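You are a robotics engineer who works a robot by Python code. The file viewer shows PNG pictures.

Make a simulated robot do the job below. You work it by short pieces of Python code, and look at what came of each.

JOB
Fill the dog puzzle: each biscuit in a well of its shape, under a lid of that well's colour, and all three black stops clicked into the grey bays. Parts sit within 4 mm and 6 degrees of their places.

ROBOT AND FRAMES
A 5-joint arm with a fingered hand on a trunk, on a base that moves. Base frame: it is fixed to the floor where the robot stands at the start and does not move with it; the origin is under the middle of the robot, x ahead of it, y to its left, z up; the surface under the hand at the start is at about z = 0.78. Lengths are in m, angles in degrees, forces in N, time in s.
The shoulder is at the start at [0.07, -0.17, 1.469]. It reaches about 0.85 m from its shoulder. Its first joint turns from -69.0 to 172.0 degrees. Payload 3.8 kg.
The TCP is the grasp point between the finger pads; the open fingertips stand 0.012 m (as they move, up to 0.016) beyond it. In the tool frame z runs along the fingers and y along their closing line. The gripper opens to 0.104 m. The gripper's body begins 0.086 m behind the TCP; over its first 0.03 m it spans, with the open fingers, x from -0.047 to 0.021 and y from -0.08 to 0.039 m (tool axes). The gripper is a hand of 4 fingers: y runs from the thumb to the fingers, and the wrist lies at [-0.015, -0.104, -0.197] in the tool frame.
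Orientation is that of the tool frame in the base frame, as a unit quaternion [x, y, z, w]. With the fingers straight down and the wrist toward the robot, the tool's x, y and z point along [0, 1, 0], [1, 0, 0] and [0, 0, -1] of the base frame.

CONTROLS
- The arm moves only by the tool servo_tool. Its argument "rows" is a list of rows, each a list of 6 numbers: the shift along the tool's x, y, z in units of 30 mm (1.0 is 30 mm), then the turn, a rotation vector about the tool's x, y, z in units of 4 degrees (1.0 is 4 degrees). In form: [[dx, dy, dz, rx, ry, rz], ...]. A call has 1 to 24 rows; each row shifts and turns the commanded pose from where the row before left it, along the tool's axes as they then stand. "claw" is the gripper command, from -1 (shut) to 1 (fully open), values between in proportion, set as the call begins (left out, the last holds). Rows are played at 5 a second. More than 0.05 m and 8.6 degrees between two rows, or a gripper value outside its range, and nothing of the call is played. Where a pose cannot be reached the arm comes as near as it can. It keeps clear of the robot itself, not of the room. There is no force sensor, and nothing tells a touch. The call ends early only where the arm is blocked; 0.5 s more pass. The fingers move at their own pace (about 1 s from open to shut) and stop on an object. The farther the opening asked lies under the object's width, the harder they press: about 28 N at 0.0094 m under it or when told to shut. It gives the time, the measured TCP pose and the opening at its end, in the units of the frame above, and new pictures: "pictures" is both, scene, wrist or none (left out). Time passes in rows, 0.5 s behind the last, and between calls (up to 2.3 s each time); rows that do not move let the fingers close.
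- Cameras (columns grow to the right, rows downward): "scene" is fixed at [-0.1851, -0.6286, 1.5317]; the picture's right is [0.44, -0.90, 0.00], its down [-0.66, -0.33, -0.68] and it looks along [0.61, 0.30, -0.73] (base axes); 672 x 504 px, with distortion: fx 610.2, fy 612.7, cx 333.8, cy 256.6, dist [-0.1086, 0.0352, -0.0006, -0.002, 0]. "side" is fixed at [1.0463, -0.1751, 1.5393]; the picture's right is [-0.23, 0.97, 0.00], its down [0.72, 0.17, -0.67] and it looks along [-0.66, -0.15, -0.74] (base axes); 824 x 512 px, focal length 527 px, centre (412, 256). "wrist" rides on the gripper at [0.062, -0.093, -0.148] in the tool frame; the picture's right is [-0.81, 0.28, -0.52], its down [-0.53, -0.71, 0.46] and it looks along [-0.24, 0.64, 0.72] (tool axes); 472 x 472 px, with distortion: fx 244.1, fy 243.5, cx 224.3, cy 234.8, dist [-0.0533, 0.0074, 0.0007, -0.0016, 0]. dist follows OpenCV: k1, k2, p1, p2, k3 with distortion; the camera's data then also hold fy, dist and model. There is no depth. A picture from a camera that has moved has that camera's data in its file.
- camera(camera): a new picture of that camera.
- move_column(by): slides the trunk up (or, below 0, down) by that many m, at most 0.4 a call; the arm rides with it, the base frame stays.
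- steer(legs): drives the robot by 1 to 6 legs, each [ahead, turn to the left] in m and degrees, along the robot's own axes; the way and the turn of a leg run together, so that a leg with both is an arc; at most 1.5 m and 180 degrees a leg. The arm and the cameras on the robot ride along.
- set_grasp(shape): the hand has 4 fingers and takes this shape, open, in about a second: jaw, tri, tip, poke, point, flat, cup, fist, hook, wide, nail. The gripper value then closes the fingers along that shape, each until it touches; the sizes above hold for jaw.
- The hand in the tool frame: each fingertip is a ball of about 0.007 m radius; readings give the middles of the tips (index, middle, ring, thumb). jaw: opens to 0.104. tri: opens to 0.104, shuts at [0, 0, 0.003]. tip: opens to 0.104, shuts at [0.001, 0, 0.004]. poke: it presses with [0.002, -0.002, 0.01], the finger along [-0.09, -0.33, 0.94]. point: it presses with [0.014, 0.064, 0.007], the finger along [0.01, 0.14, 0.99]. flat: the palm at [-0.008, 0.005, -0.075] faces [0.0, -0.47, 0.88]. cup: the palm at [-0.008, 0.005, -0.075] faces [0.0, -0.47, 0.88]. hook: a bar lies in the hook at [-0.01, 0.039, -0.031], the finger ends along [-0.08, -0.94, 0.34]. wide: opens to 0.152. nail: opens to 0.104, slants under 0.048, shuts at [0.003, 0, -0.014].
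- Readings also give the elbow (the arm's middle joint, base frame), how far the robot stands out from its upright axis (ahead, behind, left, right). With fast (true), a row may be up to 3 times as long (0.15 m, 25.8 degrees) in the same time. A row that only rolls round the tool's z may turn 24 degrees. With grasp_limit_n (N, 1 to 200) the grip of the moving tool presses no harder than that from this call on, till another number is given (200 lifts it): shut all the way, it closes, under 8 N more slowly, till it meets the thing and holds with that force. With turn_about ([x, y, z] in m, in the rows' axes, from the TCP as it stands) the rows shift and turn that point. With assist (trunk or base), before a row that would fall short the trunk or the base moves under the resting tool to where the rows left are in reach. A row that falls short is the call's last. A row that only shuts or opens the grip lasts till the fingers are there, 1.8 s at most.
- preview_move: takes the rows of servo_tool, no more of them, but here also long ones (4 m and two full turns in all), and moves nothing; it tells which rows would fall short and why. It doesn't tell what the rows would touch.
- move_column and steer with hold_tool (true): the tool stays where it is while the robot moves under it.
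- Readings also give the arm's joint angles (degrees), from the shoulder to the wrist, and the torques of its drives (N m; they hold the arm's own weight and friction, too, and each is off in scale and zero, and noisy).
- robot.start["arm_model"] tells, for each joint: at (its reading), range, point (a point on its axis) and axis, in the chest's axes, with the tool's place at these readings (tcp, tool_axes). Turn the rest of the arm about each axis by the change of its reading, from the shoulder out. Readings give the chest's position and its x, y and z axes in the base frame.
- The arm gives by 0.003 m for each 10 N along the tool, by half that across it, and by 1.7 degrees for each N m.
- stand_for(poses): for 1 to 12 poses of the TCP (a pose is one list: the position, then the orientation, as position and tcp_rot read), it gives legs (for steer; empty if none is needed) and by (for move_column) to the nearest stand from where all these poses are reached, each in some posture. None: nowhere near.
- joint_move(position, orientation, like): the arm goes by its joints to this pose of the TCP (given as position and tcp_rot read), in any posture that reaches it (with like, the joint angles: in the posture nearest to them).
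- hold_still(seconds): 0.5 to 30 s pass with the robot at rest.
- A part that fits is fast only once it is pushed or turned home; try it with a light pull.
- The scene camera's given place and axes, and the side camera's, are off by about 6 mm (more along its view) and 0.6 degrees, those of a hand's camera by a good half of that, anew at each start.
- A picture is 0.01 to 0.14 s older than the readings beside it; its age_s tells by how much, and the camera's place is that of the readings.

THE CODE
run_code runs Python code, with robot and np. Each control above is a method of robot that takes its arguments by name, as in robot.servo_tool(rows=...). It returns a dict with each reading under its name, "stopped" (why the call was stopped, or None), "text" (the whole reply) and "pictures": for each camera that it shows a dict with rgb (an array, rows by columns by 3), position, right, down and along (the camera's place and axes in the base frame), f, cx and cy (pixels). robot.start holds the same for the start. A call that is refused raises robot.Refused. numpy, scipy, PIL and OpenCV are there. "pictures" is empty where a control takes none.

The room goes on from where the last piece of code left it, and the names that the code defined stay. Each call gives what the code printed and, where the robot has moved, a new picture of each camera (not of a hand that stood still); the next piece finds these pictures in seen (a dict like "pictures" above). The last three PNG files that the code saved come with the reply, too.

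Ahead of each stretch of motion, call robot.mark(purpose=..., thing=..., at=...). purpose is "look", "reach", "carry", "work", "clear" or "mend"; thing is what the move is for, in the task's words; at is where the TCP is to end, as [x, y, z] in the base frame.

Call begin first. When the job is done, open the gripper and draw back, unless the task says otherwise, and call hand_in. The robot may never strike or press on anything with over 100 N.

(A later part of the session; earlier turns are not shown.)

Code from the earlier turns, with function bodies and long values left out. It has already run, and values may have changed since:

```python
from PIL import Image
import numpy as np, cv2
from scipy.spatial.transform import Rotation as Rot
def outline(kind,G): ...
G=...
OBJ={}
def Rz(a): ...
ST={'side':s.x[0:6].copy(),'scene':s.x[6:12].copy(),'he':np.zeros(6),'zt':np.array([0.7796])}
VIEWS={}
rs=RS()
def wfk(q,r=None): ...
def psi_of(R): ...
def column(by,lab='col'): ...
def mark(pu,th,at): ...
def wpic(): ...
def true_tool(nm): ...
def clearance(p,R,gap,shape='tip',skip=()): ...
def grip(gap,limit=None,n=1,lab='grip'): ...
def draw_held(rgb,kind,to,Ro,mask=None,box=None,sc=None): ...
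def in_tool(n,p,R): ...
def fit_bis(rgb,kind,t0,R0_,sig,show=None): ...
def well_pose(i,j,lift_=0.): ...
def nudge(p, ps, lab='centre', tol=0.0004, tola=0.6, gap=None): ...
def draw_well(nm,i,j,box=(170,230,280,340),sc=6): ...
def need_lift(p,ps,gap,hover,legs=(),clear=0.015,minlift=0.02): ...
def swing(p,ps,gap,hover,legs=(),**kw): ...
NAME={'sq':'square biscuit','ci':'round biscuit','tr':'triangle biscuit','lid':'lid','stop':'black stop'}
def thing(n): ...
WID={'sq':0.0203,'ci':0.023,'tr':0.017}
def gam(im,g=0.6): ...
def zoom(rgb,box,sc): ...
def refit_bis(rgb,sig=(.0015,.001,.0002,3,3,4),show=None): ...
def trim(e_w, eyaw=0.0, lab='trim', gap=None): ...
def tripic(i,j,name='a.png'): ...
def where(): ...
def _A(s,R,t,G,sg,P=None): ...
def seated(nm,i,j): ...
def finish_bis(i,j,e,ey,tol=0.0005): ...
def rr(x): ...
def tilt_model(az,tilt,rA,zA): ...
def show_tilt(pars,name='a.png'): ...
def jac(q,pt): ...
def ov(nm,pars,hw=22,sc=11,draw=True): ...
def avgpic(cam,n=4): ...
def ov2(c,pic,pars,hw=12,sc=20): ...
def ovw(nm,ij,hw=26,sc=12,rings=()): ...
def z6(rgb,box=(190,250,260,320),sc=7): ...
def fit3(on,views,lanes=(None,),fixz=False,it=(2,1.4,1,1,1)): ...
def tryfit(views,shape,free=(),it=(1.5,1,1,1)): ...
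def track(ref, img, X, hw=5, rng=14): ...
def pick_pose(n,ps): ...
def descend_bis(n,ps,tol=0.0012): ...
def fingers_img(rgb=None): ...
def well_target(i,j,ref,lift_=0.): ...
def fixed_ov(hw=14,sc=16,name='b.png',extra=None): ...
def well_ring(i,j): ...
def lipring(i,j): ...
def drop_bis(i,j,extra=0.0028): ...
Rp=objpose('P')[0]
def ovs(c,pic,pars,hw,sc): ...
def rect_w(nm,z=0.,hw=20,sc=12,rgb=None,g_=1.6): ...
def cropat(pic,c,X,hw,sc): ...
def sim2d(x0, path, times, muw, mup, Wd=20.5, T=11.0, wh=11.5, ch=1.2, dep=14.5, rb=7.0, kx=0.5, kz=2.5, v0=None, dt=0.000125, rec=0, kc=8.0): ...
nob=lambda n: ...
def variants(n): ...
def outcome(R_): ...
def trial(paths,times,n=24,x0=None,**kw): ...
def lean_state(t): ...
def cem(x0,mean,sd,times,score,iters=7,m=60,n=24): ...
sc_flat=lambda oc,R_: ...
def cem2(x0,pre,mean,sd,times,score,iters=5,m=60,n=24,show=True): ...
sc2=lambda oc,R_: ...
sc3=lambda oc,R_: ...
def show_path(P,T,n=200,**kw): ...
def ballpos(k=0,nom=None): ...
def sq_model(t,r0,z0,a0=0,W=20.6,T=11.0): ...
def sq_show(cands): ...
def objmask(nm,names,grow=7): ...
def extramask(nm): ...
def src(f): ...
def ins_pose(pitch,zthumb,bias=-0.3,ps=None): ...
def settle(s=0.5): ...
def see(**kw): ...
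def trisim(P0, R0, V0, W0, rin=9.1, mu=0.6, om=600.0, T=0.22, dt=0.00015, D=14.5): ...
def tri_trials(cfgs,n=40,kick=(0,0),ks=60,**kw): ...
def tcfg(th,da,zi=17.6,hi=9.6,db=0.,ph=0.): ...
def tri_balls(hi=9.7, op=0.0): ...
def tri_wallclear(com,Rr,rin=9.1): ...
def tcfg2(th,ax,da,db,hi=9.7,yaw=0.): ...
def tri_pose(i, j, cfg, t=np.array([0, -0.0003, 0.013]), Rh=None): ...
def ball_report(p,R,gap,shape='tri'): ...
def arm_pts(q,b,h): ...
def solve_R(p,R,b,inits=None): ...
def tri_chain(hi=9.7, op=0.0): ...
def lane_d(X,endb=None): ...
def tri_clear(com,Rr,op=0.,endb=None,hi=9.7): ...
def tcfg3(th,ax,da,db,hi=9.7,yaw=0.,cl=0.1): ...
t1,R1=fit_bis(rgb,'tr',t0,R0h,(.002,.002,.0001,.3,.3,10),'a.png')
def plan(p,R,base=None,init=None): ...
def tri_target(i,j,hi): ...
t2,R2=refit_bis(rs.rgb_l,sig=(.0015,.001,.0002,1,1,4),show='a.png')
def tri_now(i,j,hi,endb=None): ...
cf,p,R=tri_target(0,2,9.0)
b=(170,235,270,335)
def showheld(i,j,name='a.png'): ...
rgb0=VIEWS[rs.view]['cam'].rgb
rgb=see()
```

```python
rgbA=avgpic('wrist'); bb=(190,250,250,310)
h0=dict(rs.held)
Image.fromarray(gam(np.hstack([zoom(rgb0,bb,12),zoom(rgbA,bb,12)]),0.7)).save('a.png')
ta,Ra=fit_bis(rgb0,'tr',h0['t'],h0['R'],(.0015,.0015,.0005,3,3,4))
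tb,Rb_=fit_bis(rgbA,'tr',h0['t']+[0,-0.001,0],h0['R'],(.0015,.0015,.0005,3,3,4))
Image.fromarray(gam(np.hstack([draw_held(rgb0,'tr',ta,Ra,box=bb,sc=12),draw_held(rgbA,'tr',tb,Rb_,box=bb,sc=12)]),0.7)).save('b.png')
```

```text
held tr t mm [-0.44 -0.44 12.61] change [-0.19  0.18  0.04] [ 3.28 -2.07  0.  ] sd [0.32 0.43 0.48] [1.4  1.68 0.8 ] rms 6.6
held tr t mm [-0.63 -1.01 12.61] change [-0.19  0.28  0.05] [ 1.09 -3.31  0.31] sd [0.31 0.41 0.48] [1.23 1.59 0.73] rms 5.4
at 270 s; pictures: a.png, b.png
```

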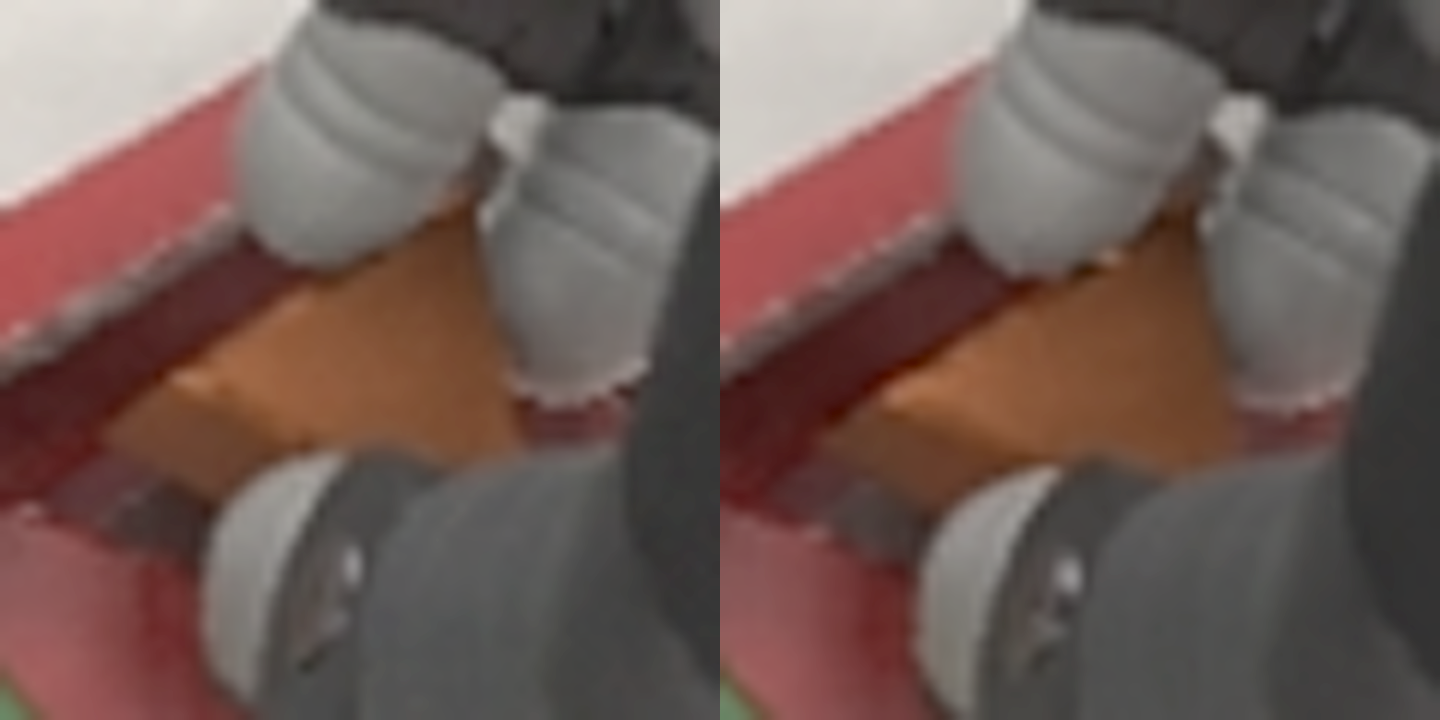

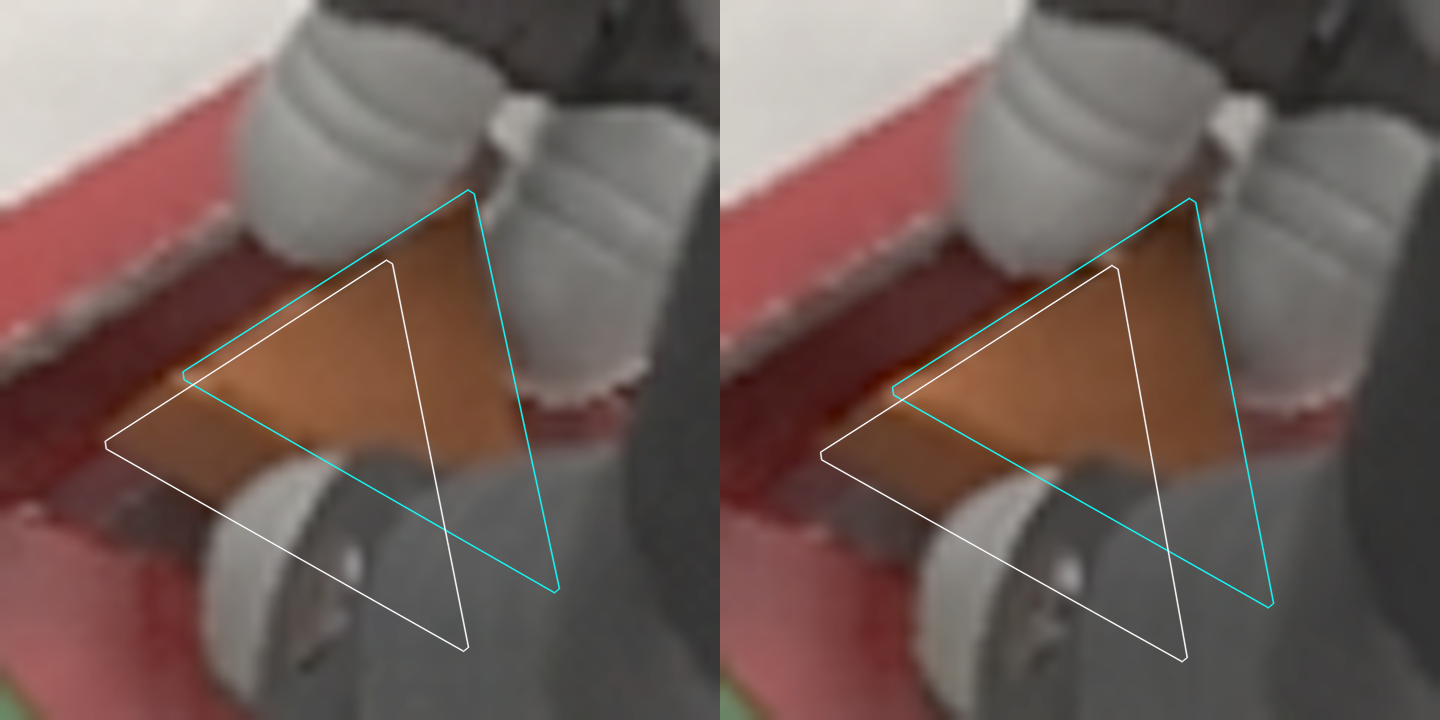

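```python
com0,Rr0=tri_now(0,2,9.0,25.15); com0=com0+[0.42,-0.74,-0.1]
sh=[(0,0,0),(0,0.7,0),(0,1.2,0),(0.4,0.7,0),(0.4,0.7,-0.5),(-0.4,0.7,0.3)]
cf=[(com0+s,Rr0) for s in sh]; print([np.round(tri_wallclear(*c),1) for c in cf])
for kw in (dict(ks=15),dict(ks=25,kick=(50,0)),dict(ks=25,kick=(25,-43)),dict(ks=40)):
    print(kw,np.round(tri_trials(cf,n=50,**kw),2))
```

```text
com [2.38 0.13 9.63] rot [ 0.1 17.3 -0.4] walls [7.1 1.1 1.1] fingers [0.4 1.6 1.2]
[array([7.1, 0.3, 1.5]), array([7.1, 0.9, 0.9]), array([7.1, 1.3, 0.5]), array([7.3, 0.7, 0.7]), array([6.8, 0.6, 0.6]), array([7.3, 1.1, 1.1])]
{'ks': 15} [0.9  0.98 0.98 0.92 0.96 0.98]
{'ks': 25, 'kick': (50, 0)} [0.84 0.92 0.86 0.9  0.94 0.88]
{'ks': 25, 'kick': (25, -43)} [0.68 0.88 0.92 0.78 0.9  0.9 ]
{'ks': 40} [0.84 0.86 0.88 0.84 0.88 0.84]
at 270 s; pictures: none, as the robot has not moved
```

```python
trim(Rp@np.array([0,-0.0009,0.0]))
rgb=see(); tri_now(0,2,9.0,25.15); print(rs.r['fingertips'],rs.r['position'])
rgbB=avgpic('wrist'); tc,Rc_=fit_bis(rgbB,'tr',h0['t']+[0,-0.001,0],h0['R'],(.0015,.0015,.0005,3,3,4))
Image.fromarray(gam(np.hstack([zoom(rgbA,bb,12),zoom(rgbB,bb,12)]),0.7)).save('a.png')
```

```text
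trim [ 0.28  0.86 -0.  ] -0.0 lean [ 0.15 -0.14  0.  ]
[trim] t 270 [ 0.4033 -0.1971  0.816 ] psi 102.3 err [ 4.1 -3.8  2.1] h 1.142 gap 0.014
  w128 P0:7 P1:8 P2:7 | true [ 0.4024 -0.198   0.8151] psi 102.20 -cmd [ 3.2 -4.7  1.2] [ 0.08 -0.43 -0.12]
com [2.63 0.21 9.06] rot [-0.3 16.8 -0.5] walls [6.6 0.9 0.8] fingers [-0.2  1.2  0.8]
[[0.0091, 0.0115, 0.0036], [-0.0084, 0.0124, 0.0028], [-0.0254, -0.0069, -0.0587], [0.0001, -0.0157, 0.0029]] [0.4033, -0.1971, 0.816]
held tr t mm [-0.44 -0.98 12.62] change [-0.08  0.26  0.05] [ 0.79 -2.88  1.16] sd [0.31 0.4  0.47] [1.23 1.58 0.75] rms 5.4
at 270 s; pictures: scene, wrist, side, a.png
```

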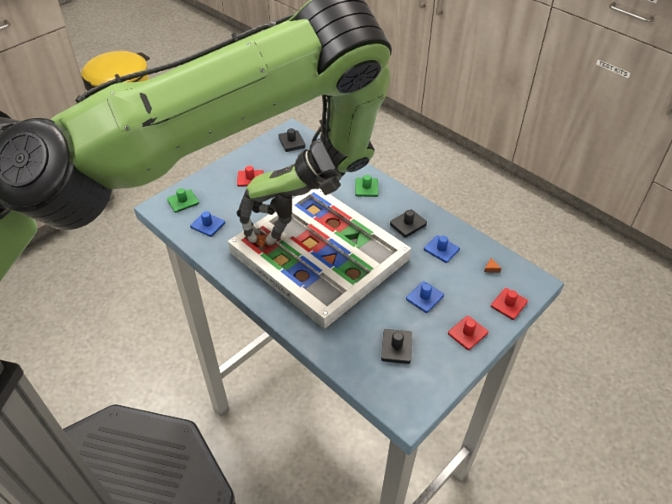

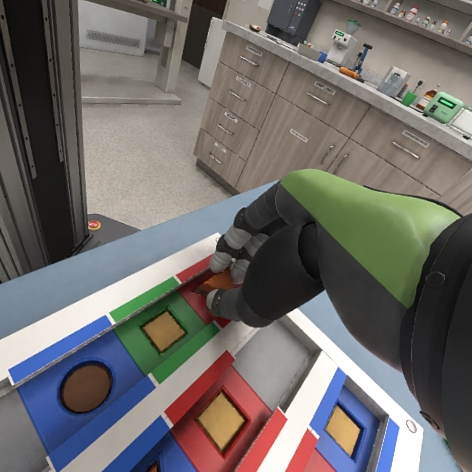

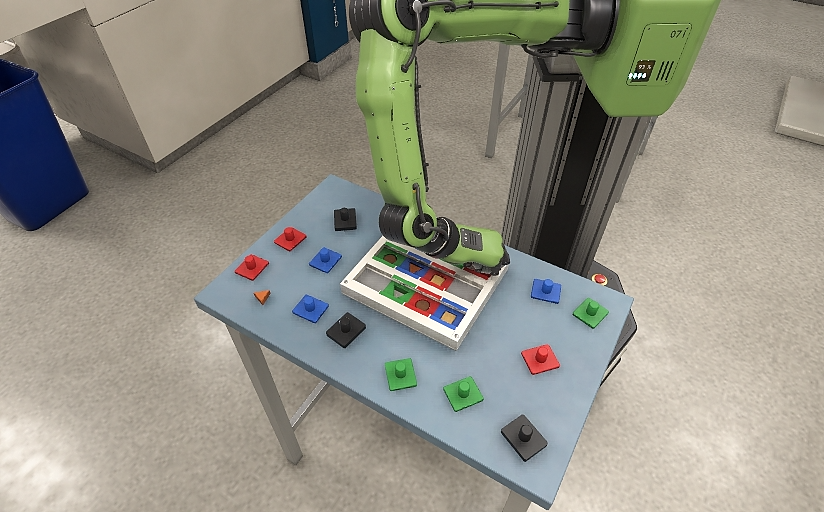

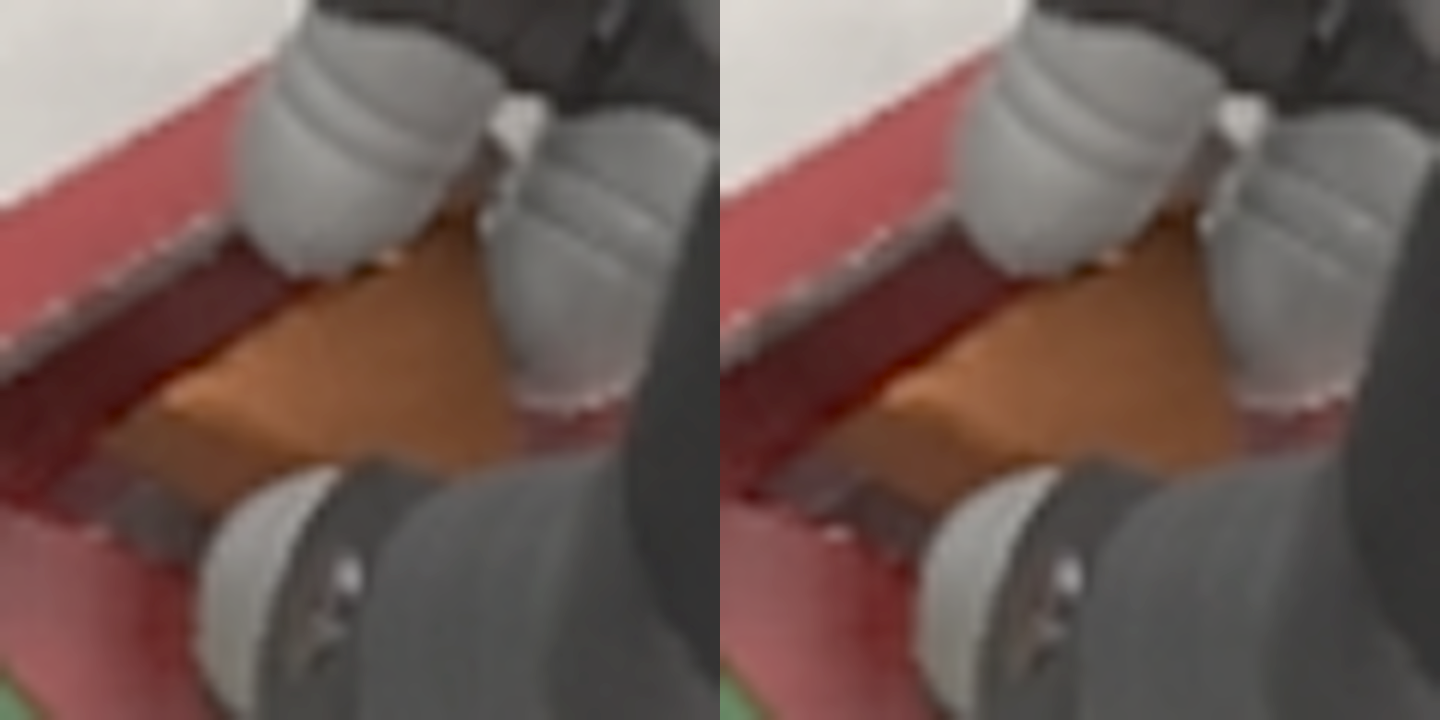

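```python
for k in range(2):
    rgb=see(); com1,Rr1=tri_now(0,2,9.0,25.15)
print(robot.camera(camera='wrist')['pictures']['wrist']['position'])
Image.fromarray(gam(np.hstack([zoom(rgbA,(90,230,330,450),3),zoom(avgpic('wrist'),(90,230,330,450),3)]),0.8)).save('a.png')
```

```text
w129 P0:7 P1:8 P2:7 | true [ 0.4024 -0.198   0.8151] psi 102.20 -cmd [ 3.2 -4.7  1.2] [ 0.07 -0.43 -0.12]
com [2.63 0.2  9.04] rot [-0.3 16.8 -0.5] walls [6.5 0.9 0.8] fingers [-0.2  1.2  0.8]
  w130 P0:7 P1:8 P2:8 | true [ 0.4024 -0.198   0.8152] psi 102.20 -cmd [ 3.2 -4.7  1.3] [ 0.06 -0.48 -0.13]
com [2.61 0.17 9.11] rot [-0.3 16.8 -0.5] walls [6.6 0.9 0.9] fingers [-0.2  1.2  0.9]
[ 0.4063 -0.3121  0.9596]
at 270 s; pictures: a.png
```

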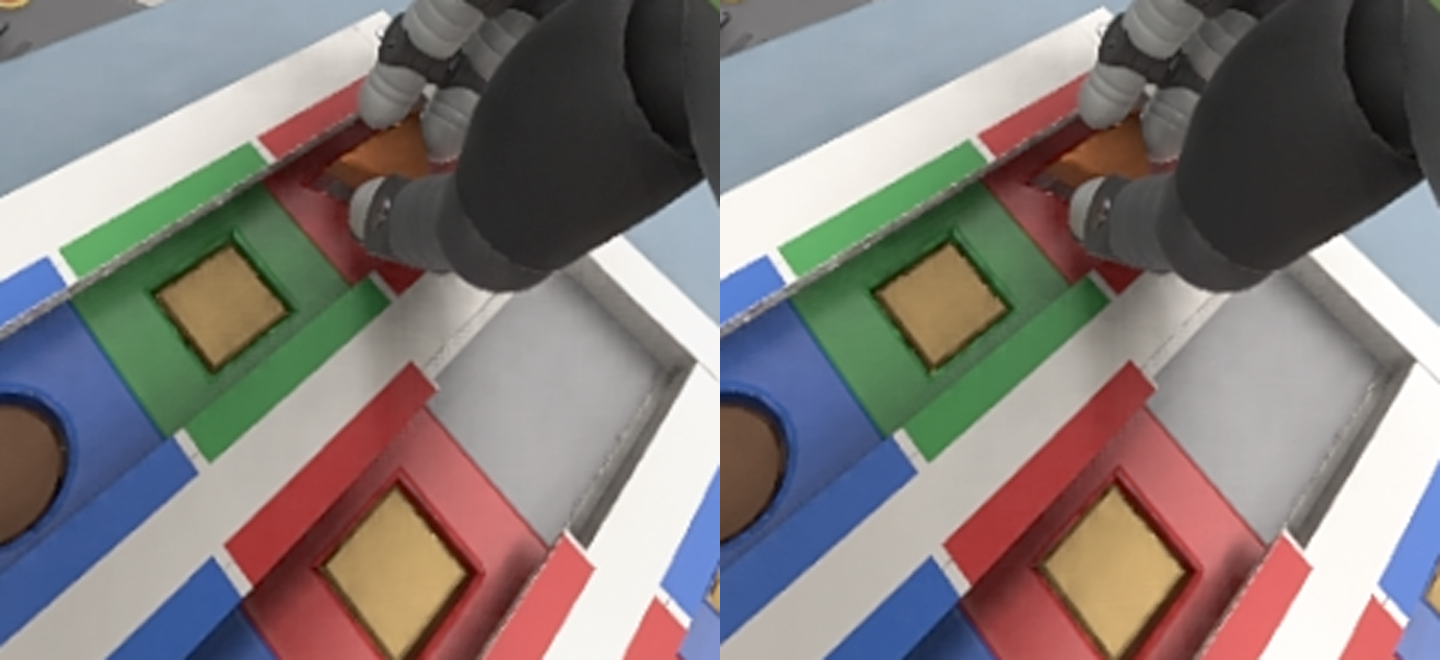

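```python
trim(Rp@np.array([0.0002,-0.0008,0.0]))
rgb=see(); com1,Rr1=tri_now(0,2,9.0,25.15); print(rs.r['fingertips'],rs.r['position'])
rgbC=avgpic('wrist'); tc,Rc_=fit_bis(rgbC,'tr',h0['t']+[0,-0.001,0],h0['R'],(.0015,.0015,.0005,3,3,4))
Image.fromarray(gam(np.hstack([zoom(rgbB,bb,12),zoom(rgbC,bb,12)]),0.7)).save('a.png')
```

```text
trim [ 0.06  0.82 -0.  ] -0.0 lean [ 0.11 -0.11  0.  ]
[trim] t 270 [ 0.4035 -0.1973  0.816 ] psi 102.3 err [ 4.3 -4.8  2.1] h 1.142 gap 0.014
  w131 P0:7 P1:9 P2:8 | true [ 0.4024 -0.1977  0.8151] psi 102.22 -cmd [ 3.1 -5.2  1.1] [ 0.02 -0.51 -0.15]
com [2.53 0.41 8.97] rot [-0.4 16.6 -0.5] walls [6.4 1.1 0.7] fingers [-0.4  0.9  0.9]
[[0.0091, 0.0115, 0.0036], [-0.0084, 0.0124, 0.0028], [-0.0254, -0.0069, -0.0587], [0.0001, -0.0157, 0.0029]] [0.4035, -0.1973, 0.816]
held tr t mm [-0.46 -0.98 12.61] change [-0.1   0.26  0.03] [ 0.75 -2.9   1.1 ] sd [0.31 0.4  0.47] [1.25 1.61 0.75] rms 5.5
at 270 s; pictures: scene, wrist, side, a.png
```

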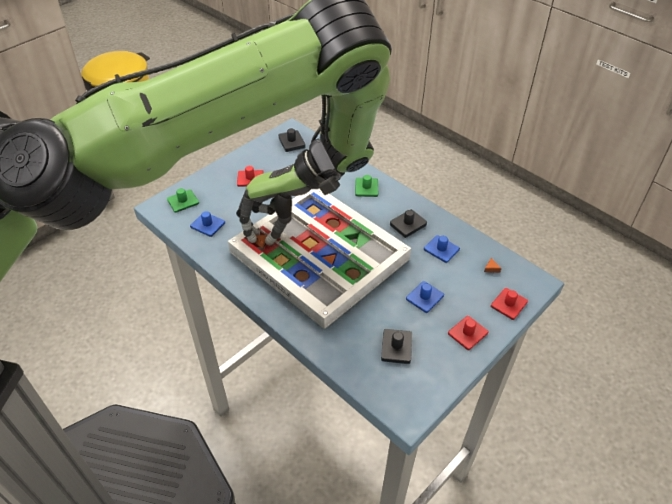

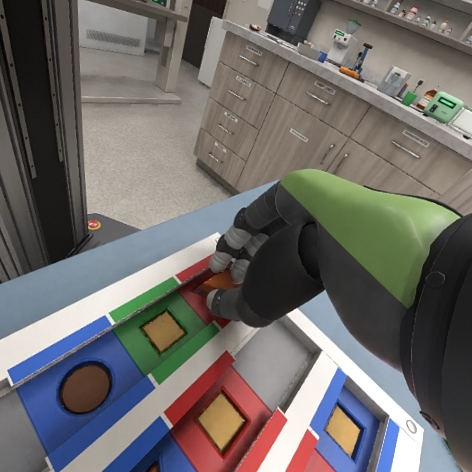

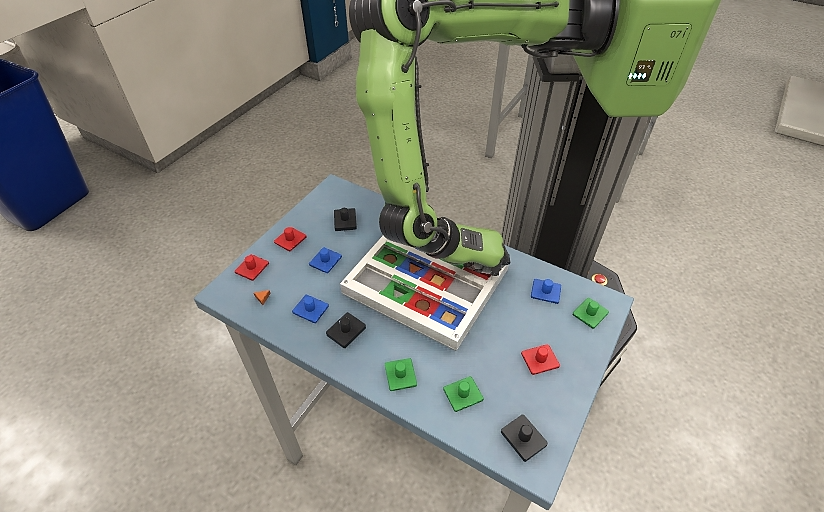

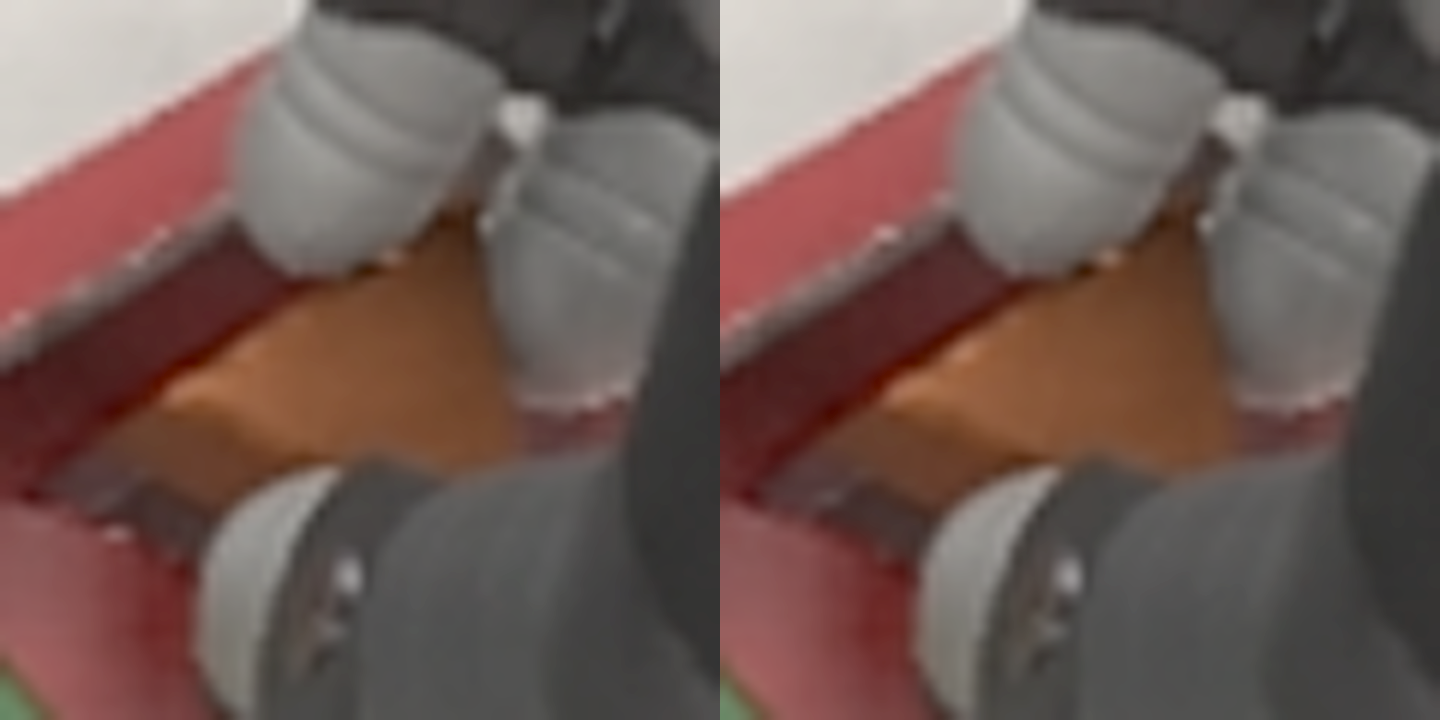

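```python
for lab,q,r in rs.log[-10:]: print(lab,r['t'],r['joint torques'],r['joint angles'],np.round(q,2))
print(robot.start['arm_model'])
```

```text
steer 262.2 [5.23, 5.65, 0.77, 1.2, 0.07, 0.25, 0.03] [-57.2, 97.0, 0.0, 110.7, 0.0, 2.3, 64.7] [-57.39  97.   110.93   2.08  64.7 ]
swing 264.9 [12.77, 4.2, 0.67, -0.46, 0.01, 0.71, 0.06] [-56.8, 125.3, 0.0, 99.6, 0.0, 53.2, 57.9] [-57.06 125.42  99.71  53.07  57.85]
col 266.8 [11.57, 4.09, 0.51, -0.58, 0.1, 0.52, -0.04] [-56.7, 125.3, 0.0, 99.6, 0.0, 53.2, 58.0] [-57.06 125.42  99.71  53.07  57.85]
settle 267.3 [11.97, 4.11, 0.56, -0.33, 0.05, 0.6, 0.04] [-56.8, 125.3, 0.0, 99.6, 0.0, 53.2, 58.0] [-57.06 125.42  99.71  53.07  57.85]
centre 267.7 [12.87, 4.41, 0.77, -0.17, 0.06, 0.55, 0.03] [-56.5, 125.8, 0.0, 99.9, 0.0, 53.2, 58.0] [-56.8  125.93  99.82  53.24  58.28]
col 268.7 [11.97, 3.87, 0.43, -0.28, 0.04, 0.5, -0.04] [-56.4, 125.8, 0.0, 99.8, 0.0, 53.4, 58.1] [-56.8  125.93  99.82  53.24  58.28]
settle 269.2 [12.01, 4.1, 0.9, -0.56, 0.07, 0.64, 0.03] [-56.5, 125.8, 0.0, 99.8, 0.0, 53.4, 58.1] [-56.8  125.93  99.82  53.24  58.28]
trim 269.7 [11.77, 4.19, 0.68, -0.64, 0.06, 0.57, 0.0] [-56.6, 125.8, 0.0, 99.8, 0.0, 53.2, 58.0] [-56.93 125.96  99.83  52.98  58.11]
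trim 270.1 [13.07, 4.75, 0.68, -0.17, 0.06, 0.56, 0.07] [-56.8, 126.1, 0.0, 100.1, 0.0, 52.2, 58.0] [-56.83 126.07 100.05  52.64  58.15]
trim 270.4 [13.02, 4.47, 0.84, -0.35, 0.07, 0.65, 0.04] [-56.8, 126.1, 0.0, 100.1, 0.0, 52.2, 58.0] [-56.76 126.15 100.26  52.34  58.18]
{'at': [-53.0, 86.61, 0.0, 97.38, 0.0, -7.39, 86.61], 'range': [[-66.0, 170.0], [-23.0, 147.0], [0.0, 0.0], [2.0, 144.0], [0.0, 0.0], [-115.0, 115.0], [-172.0, 172.0]], 'point': [[0.07, -0.1, 0.0001], [0.07, -0.1691, 0.0001], [0.0652, -0.2708, -0.0035], [0.0718, -0.5081, -0.0355], [0.1274, -0.5258, -0.111], [0.2436, -0.5011, -0.2628], [0.2767, -0.5012, -0.3068]], 'axis': [[0.0, -1.0, 0.0003], [-0.6019, 0.0002, 0.7986], [0.0, 0.0, 0.0], [0.7972, -0.0589, 0.6008], [0.0, 0.0, 0.0], [0.7972, -0.0589, 0.6008], [0.6018, -0.0003, -0.7986]], 'slides': [False, False, False, False, False, False, False], 'tcp': [0.3481, -0.4862, -0.4601], 'tool_axes': [[0.0001, 1.0, -0.0004], [1.0, -0.0001, 0.0], [0.0, -0.0004, -1.0]]}
at 270 s; pictures: none, as the robot has not moved
```

```python
com0=com1+[0.42,-0.74,-0.1]
sh=[(0,0,0),(0,0.6,0),(0,1.2,0),(0,1.8,0)]
cf=[(com0+s,Rr1) for s in sh]; print([np.round(tri_wallclear(*c),1) for c in cf])
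for kw in (dict(ks=15),dict(ks=25,kick=(50,0)),dict(ks=25,kick=(25,-43)),dict(ks=40)):
    print(kw,np.round(tri_trials(cf,n=100,**kw),2))
```

```text
[array([6.5, 0.2, 1.1]), array([6.5, 0.7, 0.6]), array([6.5, 1.3, 0.1]), array([ 6.5,  1.8, -0.4])]
{'ks': 15} [0.97 0.96 0.93 0.78]
{'ks': 25, 'kick': (50, 0)} [0.95 0.95 0.91 0.78]
{'ks': 25, 'kick': (25, -43)} [0.88 0.94 0.95 0.87]
{'ks': 40} [0.92 0.88 0.83 0.68]
at 270 s; pictures: none, as the robot has not moved
```

```python
k=rs.held['kind']; mark('clear',NAME[k],wfk(rs.q)[0]+rs.dp); grip(WID[k]+0.005); rs.held=None; rs.filled.append((0,2))
rs.dp0=rs.dp.copy(); rs.dp0[2]=0.0012; tripic(0,2)
```

```text
[grip] t 271 [ 0.4034 -0.1971  0.8162] psi 102.3 err [ 4.2 -4.6  2.3] h 1.142 gap 0.0201
[0.0093, 0.0154, 0.0045] [-0.0095, 0.015, 0.0033] [-0.0001, -0.0181, 0.0033]
  w132 P0:7 P1:8 P2:8 | true [ 0.4023 -0.1975  0.8152] psi 102.21 -cmd [ 3.1 -5.   1.2] [ 0.03 -0.43 -0.14]
at 271 s; pictures: scene, wrist, side, a.png
```

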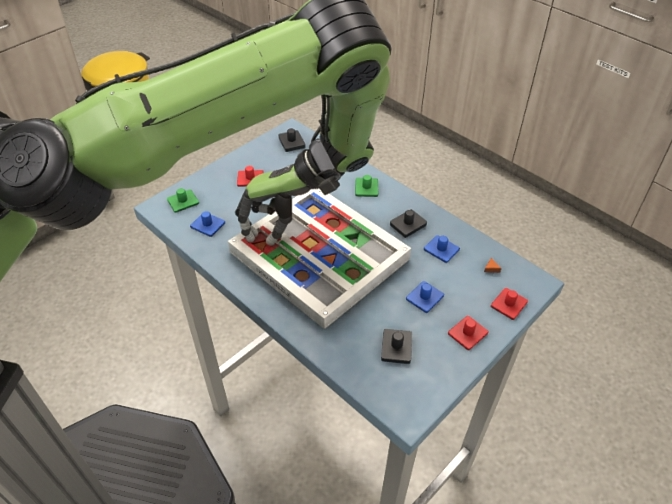

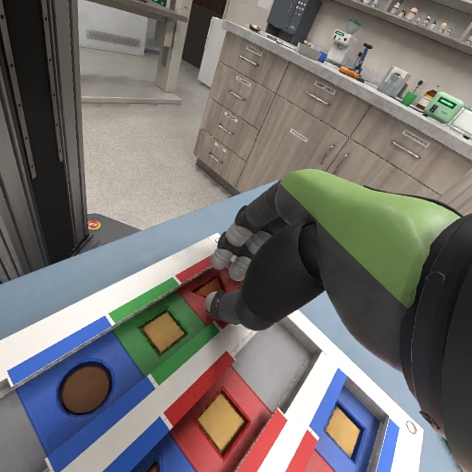

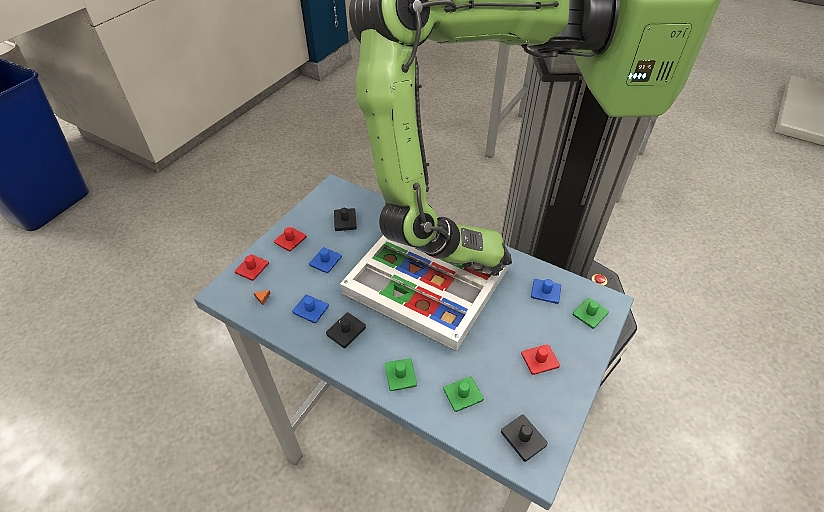

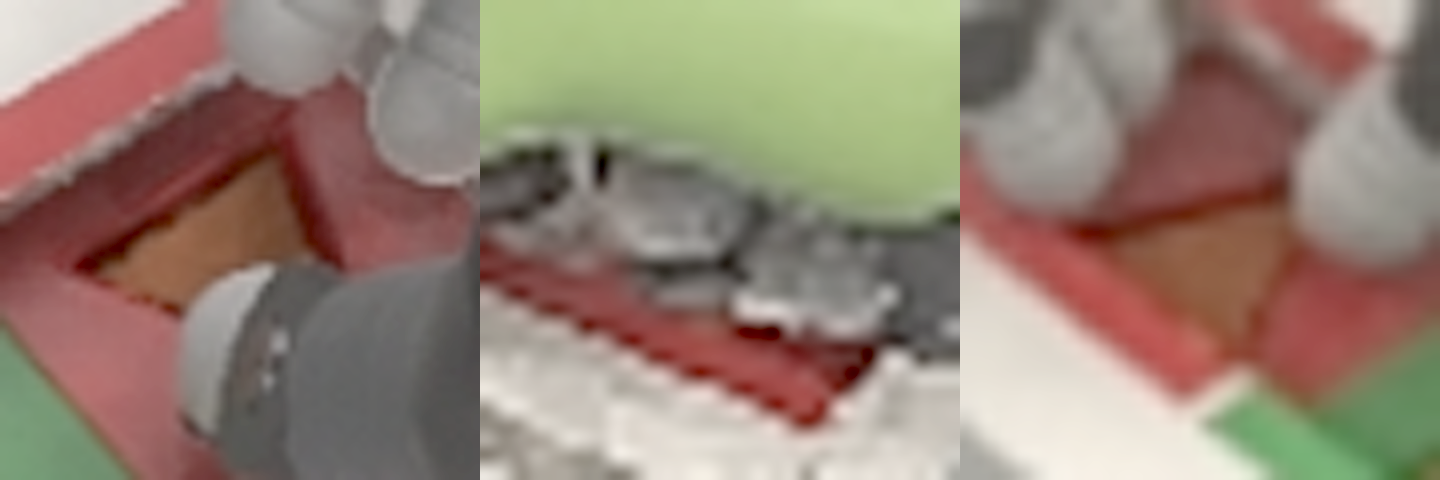

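```python
wp=well_pose(0,2); imA=rect_w(rs.view,z=-3.55,hw=20,sc=14)
o,t=outline('tr',G); cv2.polylines(imA,[np.int32(np.c_[(20+o[:,0]*1000)*14,(20-o[:,1]*1000)*14])],True,(0,255,255),1); Image.fromarray(imA).save('b.png')
UP=0.0015
n='T2'; gap=0.030; p,ps=pick_pose(n,25); print(clearance(p,ps,gap,'tri',skip=[n]),plan(p-rs.dp0,ps))
dh=need_lift(p,ps,gap,0.035,(),minlift=0.025); print(dh)
mark('clear',NAME['tr'],wfk(rs.q)[0]+rs.dp+[0,0,dh]); column(dh)
mark('reach',thing(n),p); swing(p,ps,gap,0.035,grasp_limit_n=200)
rgb=see(); print(fit3(n,[rs.view],fixz=True)); pT,RT=true_tool(rs.view); print(np.round(RT.T@(p-pT)*1000,1))
```

```text
[(19.2, 'R2'), (36.2, 'B2')] (array([-52.3542,  99.9505,  45.7624,  50.5489,  91.7265]), np.float64(1.099611714693488))
0.030000000000000002
[col] t 272 [ 0.4039 -0.1964  0.8432] psi 102.3 err [ 4.7 -3.9 -0.7] h 1.172 gap 0.0224
[swing] t 276 [ 0.5414 -0.5657  0.8655] psi 25.2 err [ 2.6 -3.6 -0.2] h 1.172 gap 0.0309
[col] t 277 [ 0.5423 -0.5667  0.8292] psi 25.3 err [ 3.6 -4.6  0.5] h 1.135 gap 0.0309
  w133 K2:7 G1:8 G2:6 R2:7 B2:8 T2:8 P2:7 | true [ 0.5402 -0.5659  0.8306] psi 25.23 -cmd [ 1.4 -3.8  1.9] [-0.27 -0.29 -0.06]
(array([ 0.09, -0.21, -0.  ]), array([0.14, 0.13, 0.  ]), 1)
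[-1.8  0.8 35.7]
at 277 s; pictures: scene, wrist, side, b.png
```

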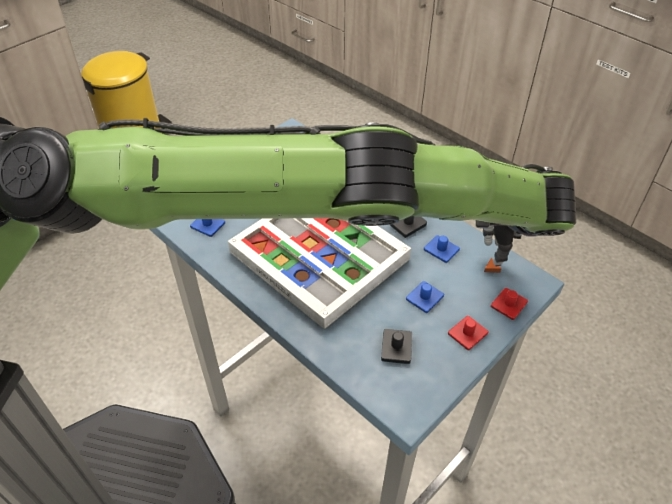

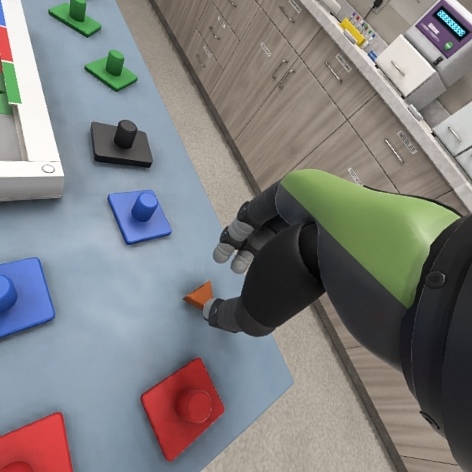

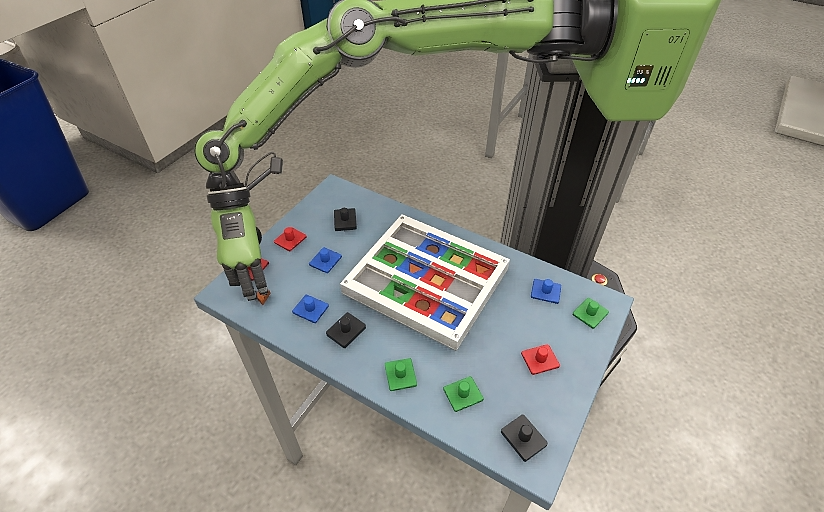

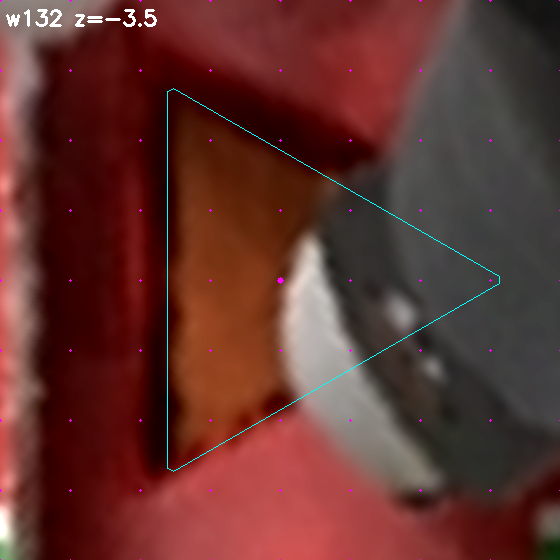

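```python
p[2]=ST['zt'][0]+0.0131
column(nudge(p,ps,tol=0.0012,tola=1.5))
rgb=see(); pT,RT=true_tool(rs.view); t0,R0h=in_tool('T2',pT,RT); print(np.round(t0*1000,1),RT[2],psi_of(RT)-ps,rs.r['position'])
Image.fromarray(gam(draw_held(rgb,'tr',t0,R0h))).save('a.png')
```

```text
correction mm [ 1.7  -1.48] deg 0.06
[centre] t 278 [ 0.5427 -0.5673  0.8369] psi 25.2 err [ 2.2 -3.7  0.2] h 1.135 gap 0.0309
[col] t 279 [ 0.543  -0.5686  0.7939] psi 25.2 err [ 2.6 -5.   1.2] h 1.091 gap 0.0309
  w134 K2:6 G2:8 R2:7 B2:8 T2:8 P2:7 | true [ 0.5418 -0.5675  0.7951] psi 25.18 -cmd [ 1.3 -3.9  2.4] [-0.2  -0.3  -0.18]
[ 0.1  0.2 13.1] [ 0.001   0.0007 -1.    ] -0.11740803754575424 [0.5428, -0.568, 0.7933]
at 280 s; pictures: scene, wrist, side, a.png
```

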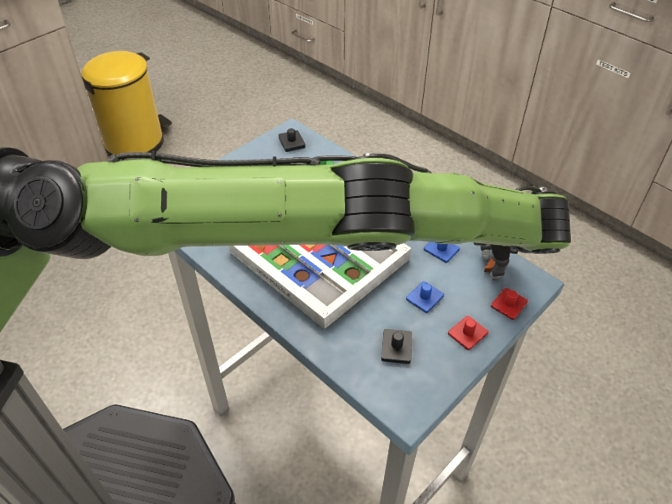

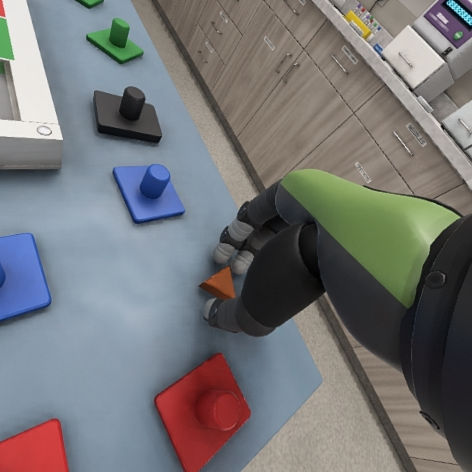

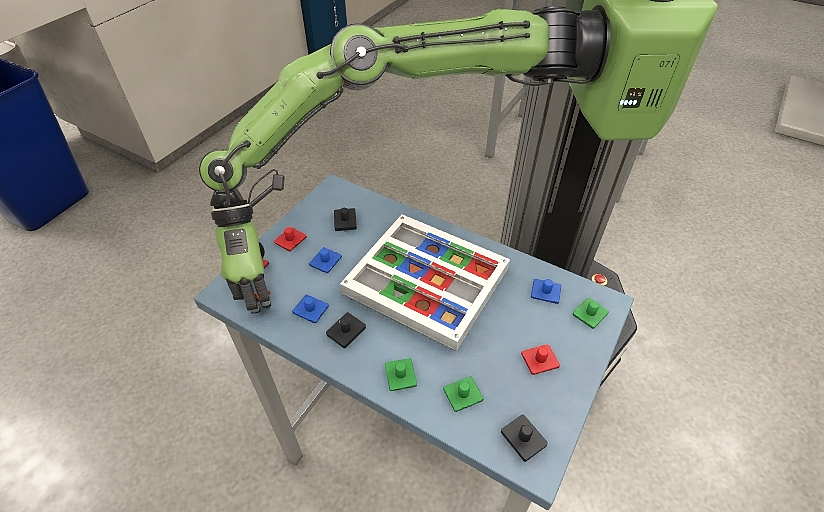

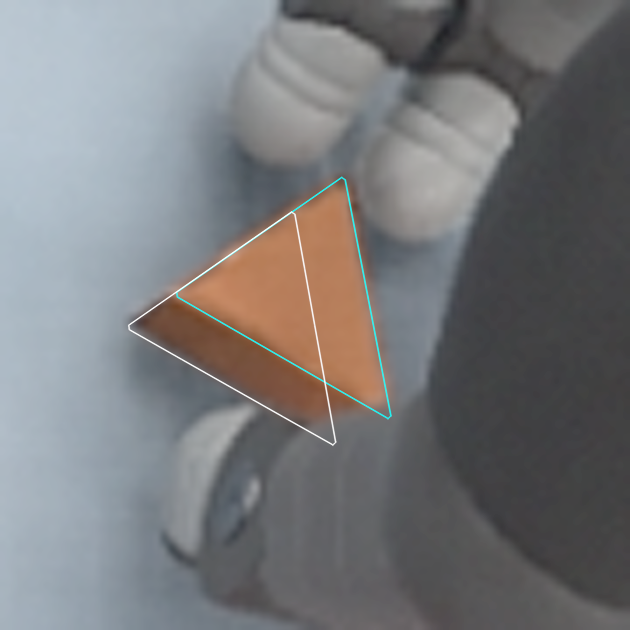

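```python
print(fit3('T2',[rs.view]),fit3('T2',['w133',rs.view]))
grip(WID['tr']-0.0045,2,n=3); rgb=wpic()['rgb']
t1,R1=fit_bis(rgb,'tr',t0,R0h,(.002,.002,.0001,.3,.3,10),'a.png'); rs.held=dict(kind='tr',t=t1,R=R1,n='T2'); OBJ['T2']['gone']=True
cf,p,R=tri_target(2,0,9.2); print(cf[0],plan(p-rs.dp0,R),need_lift(p,R,None,0.03,(),minlift=0.03))
```

```text
(array([ 1.96, -0.47, -2.33]), array([0.49, 0.14, 0.66]), 1) (array([ 2.05, -0.58, -2.76]), array([0.37, 0.11, 0.54]), 2)
[grip] t 281 [ 0.5428 -0.568   0.7933] psi 25.2 err [ 2.3 -4.4  0.6] h 1.091 gap 0.0151
[0.0081, 0.0138, 0.004] [-0.0084, 0.0121, 0.005] [0.0004, -0.0163, 0.0031]
held tr t mm [ 0.02 -0.28 13.13] change [-0.06 -0.43  0.01] [ 0.05 -0.02  0.27] sd [0.25 0.25 0.1 ] [0.27 0.26 0.35] rms 6.2
[2.7 0.  9. ] (array([-58.9361, 123.4993,  63.2622,  87.0985,  56.273 ]), np.float64(1.0729473255710917)) 0.039999999999999994
at 281 s; pictures: scene, wrist, side, a.png
```

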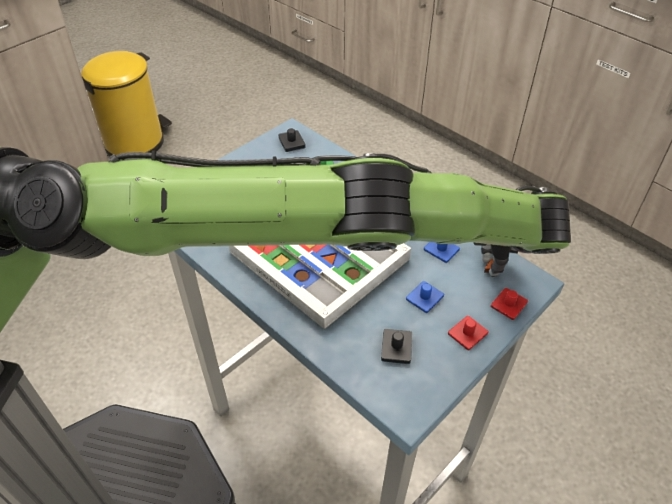

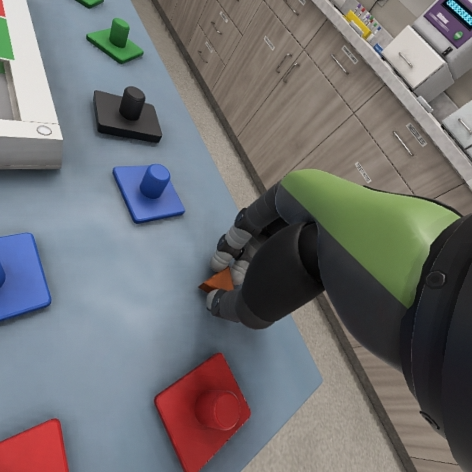

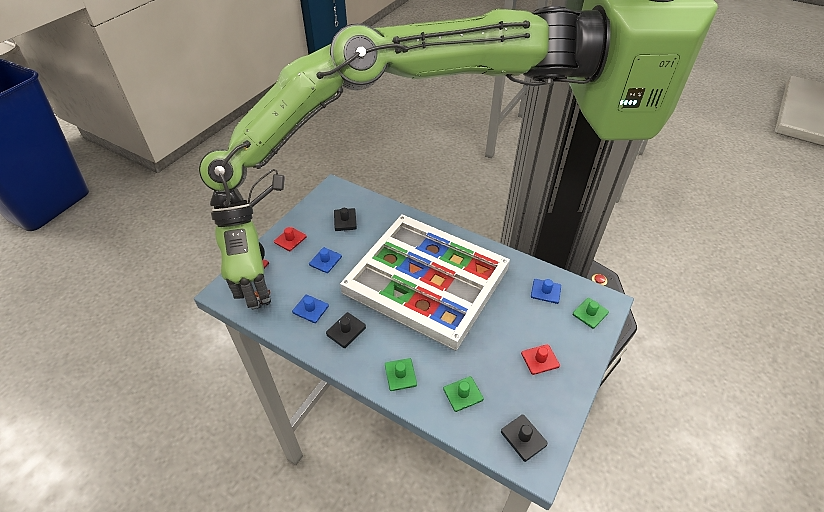

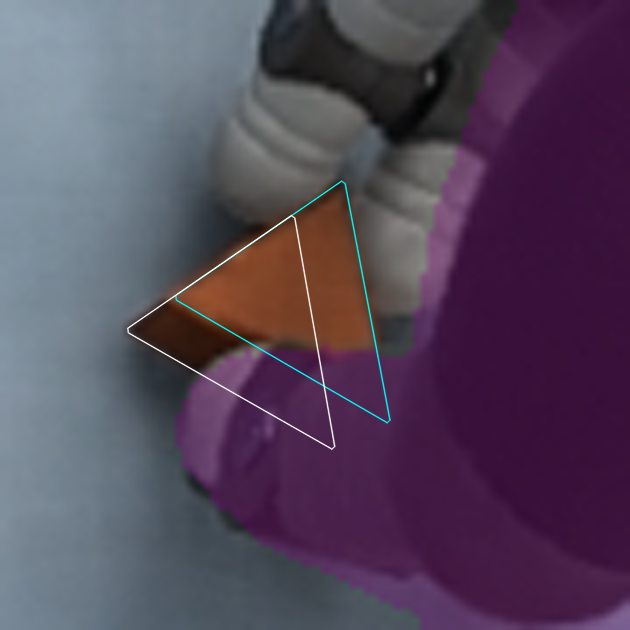

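```python
t0_=t1+np.array([0.4,-0.6,-1])*0.0005
rgb=wpic()['rgb']; t1,R1=fit_bis(rgb,'tr',t0_,R1,(.002,.002,.0001,.3,.3,10)); rs.held['t'],rs.held['R']=t1,R1
cf,p,R=tri_target(2,0,9.0)
mark('carry',NAME['tr'],p); column(need_lift(p,R,None,0.03,(),minlift=0.03))
rs.rgb_l=wpic()['rgb']; t2,R2=refit_bis(rs.rgb_l,sig=(.0015,.001,.0002,1,1,4),show='b.png')
assert np.linalg.norm(t2-t1)<0.0012
rs.held['t']=(t1+t2)/2; cf,p,R=tri_target(2,0,9.0)
swing(p,R,None,0.025)
rgb=see(); tri_now(2,0,9.0); showheld(2,0); print(np.round(Rp.T@(true_tool(rs.view)[0]-p)*1000,2), rs.r['fingertips'])
```

```text
held tr t mm [ 0.21 -0.61 12.64] change [-0.   -0.03  0.01] [ 0.04 -0.01 -0.01] sd [0.25 0.25 0.1 ] [0.26 0.27 0.36] rms 6.7
[col] t 282 [ 0.5443 -0.5687  0.8336] psi 25.3 err [ 3.8 -5.1  0.9] h 1.131 gap 0.0127
held tr t mm [ 0.28 -0.23 12.67] change [0.   0.28 0.03] [-0.65  0.39  0.45] sd [0.27 0.29 0.2 ] [0.72 0.65 0.54] rms 7.0
[swing] t 286 [ 0.4886 -0.331   0.8745] psi 100.4 err [ 2.4 -4.6  1.8] h 1.131 gap 0.0126
[col] t 287 [ 0.4887 -0.3306  0.8417] psi 100.7 err [ 2.5 -4.2  2. ] h 1.098 gap 0.0126
  w135 G2:6 G3:9 B1:6 P0:8 P1:8 P2:7 | true [ 0.4878 -0.3308  0.8412] psi 100.38 -cmd [ 1.7 -4.4  1.5] [ 0.12 -0.43 -0.09]
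com [ 1.07  0.36 35.04] rot [ 0.1 17.1 -0.7] walls [30.8 25.2 25.2] fingers [25.  25.1 21.5]
[-1.67  0.33 25.85] [[0.0081, 0.0138, 0.004], [-0.0084, 0.0121, 0.005], [-0.0247, -0.0062, -0.0595], [-0.0001, -0.0145, 0.0034]]
at 287 s; pictures: scene, wrist, side, b.png, a.png
```

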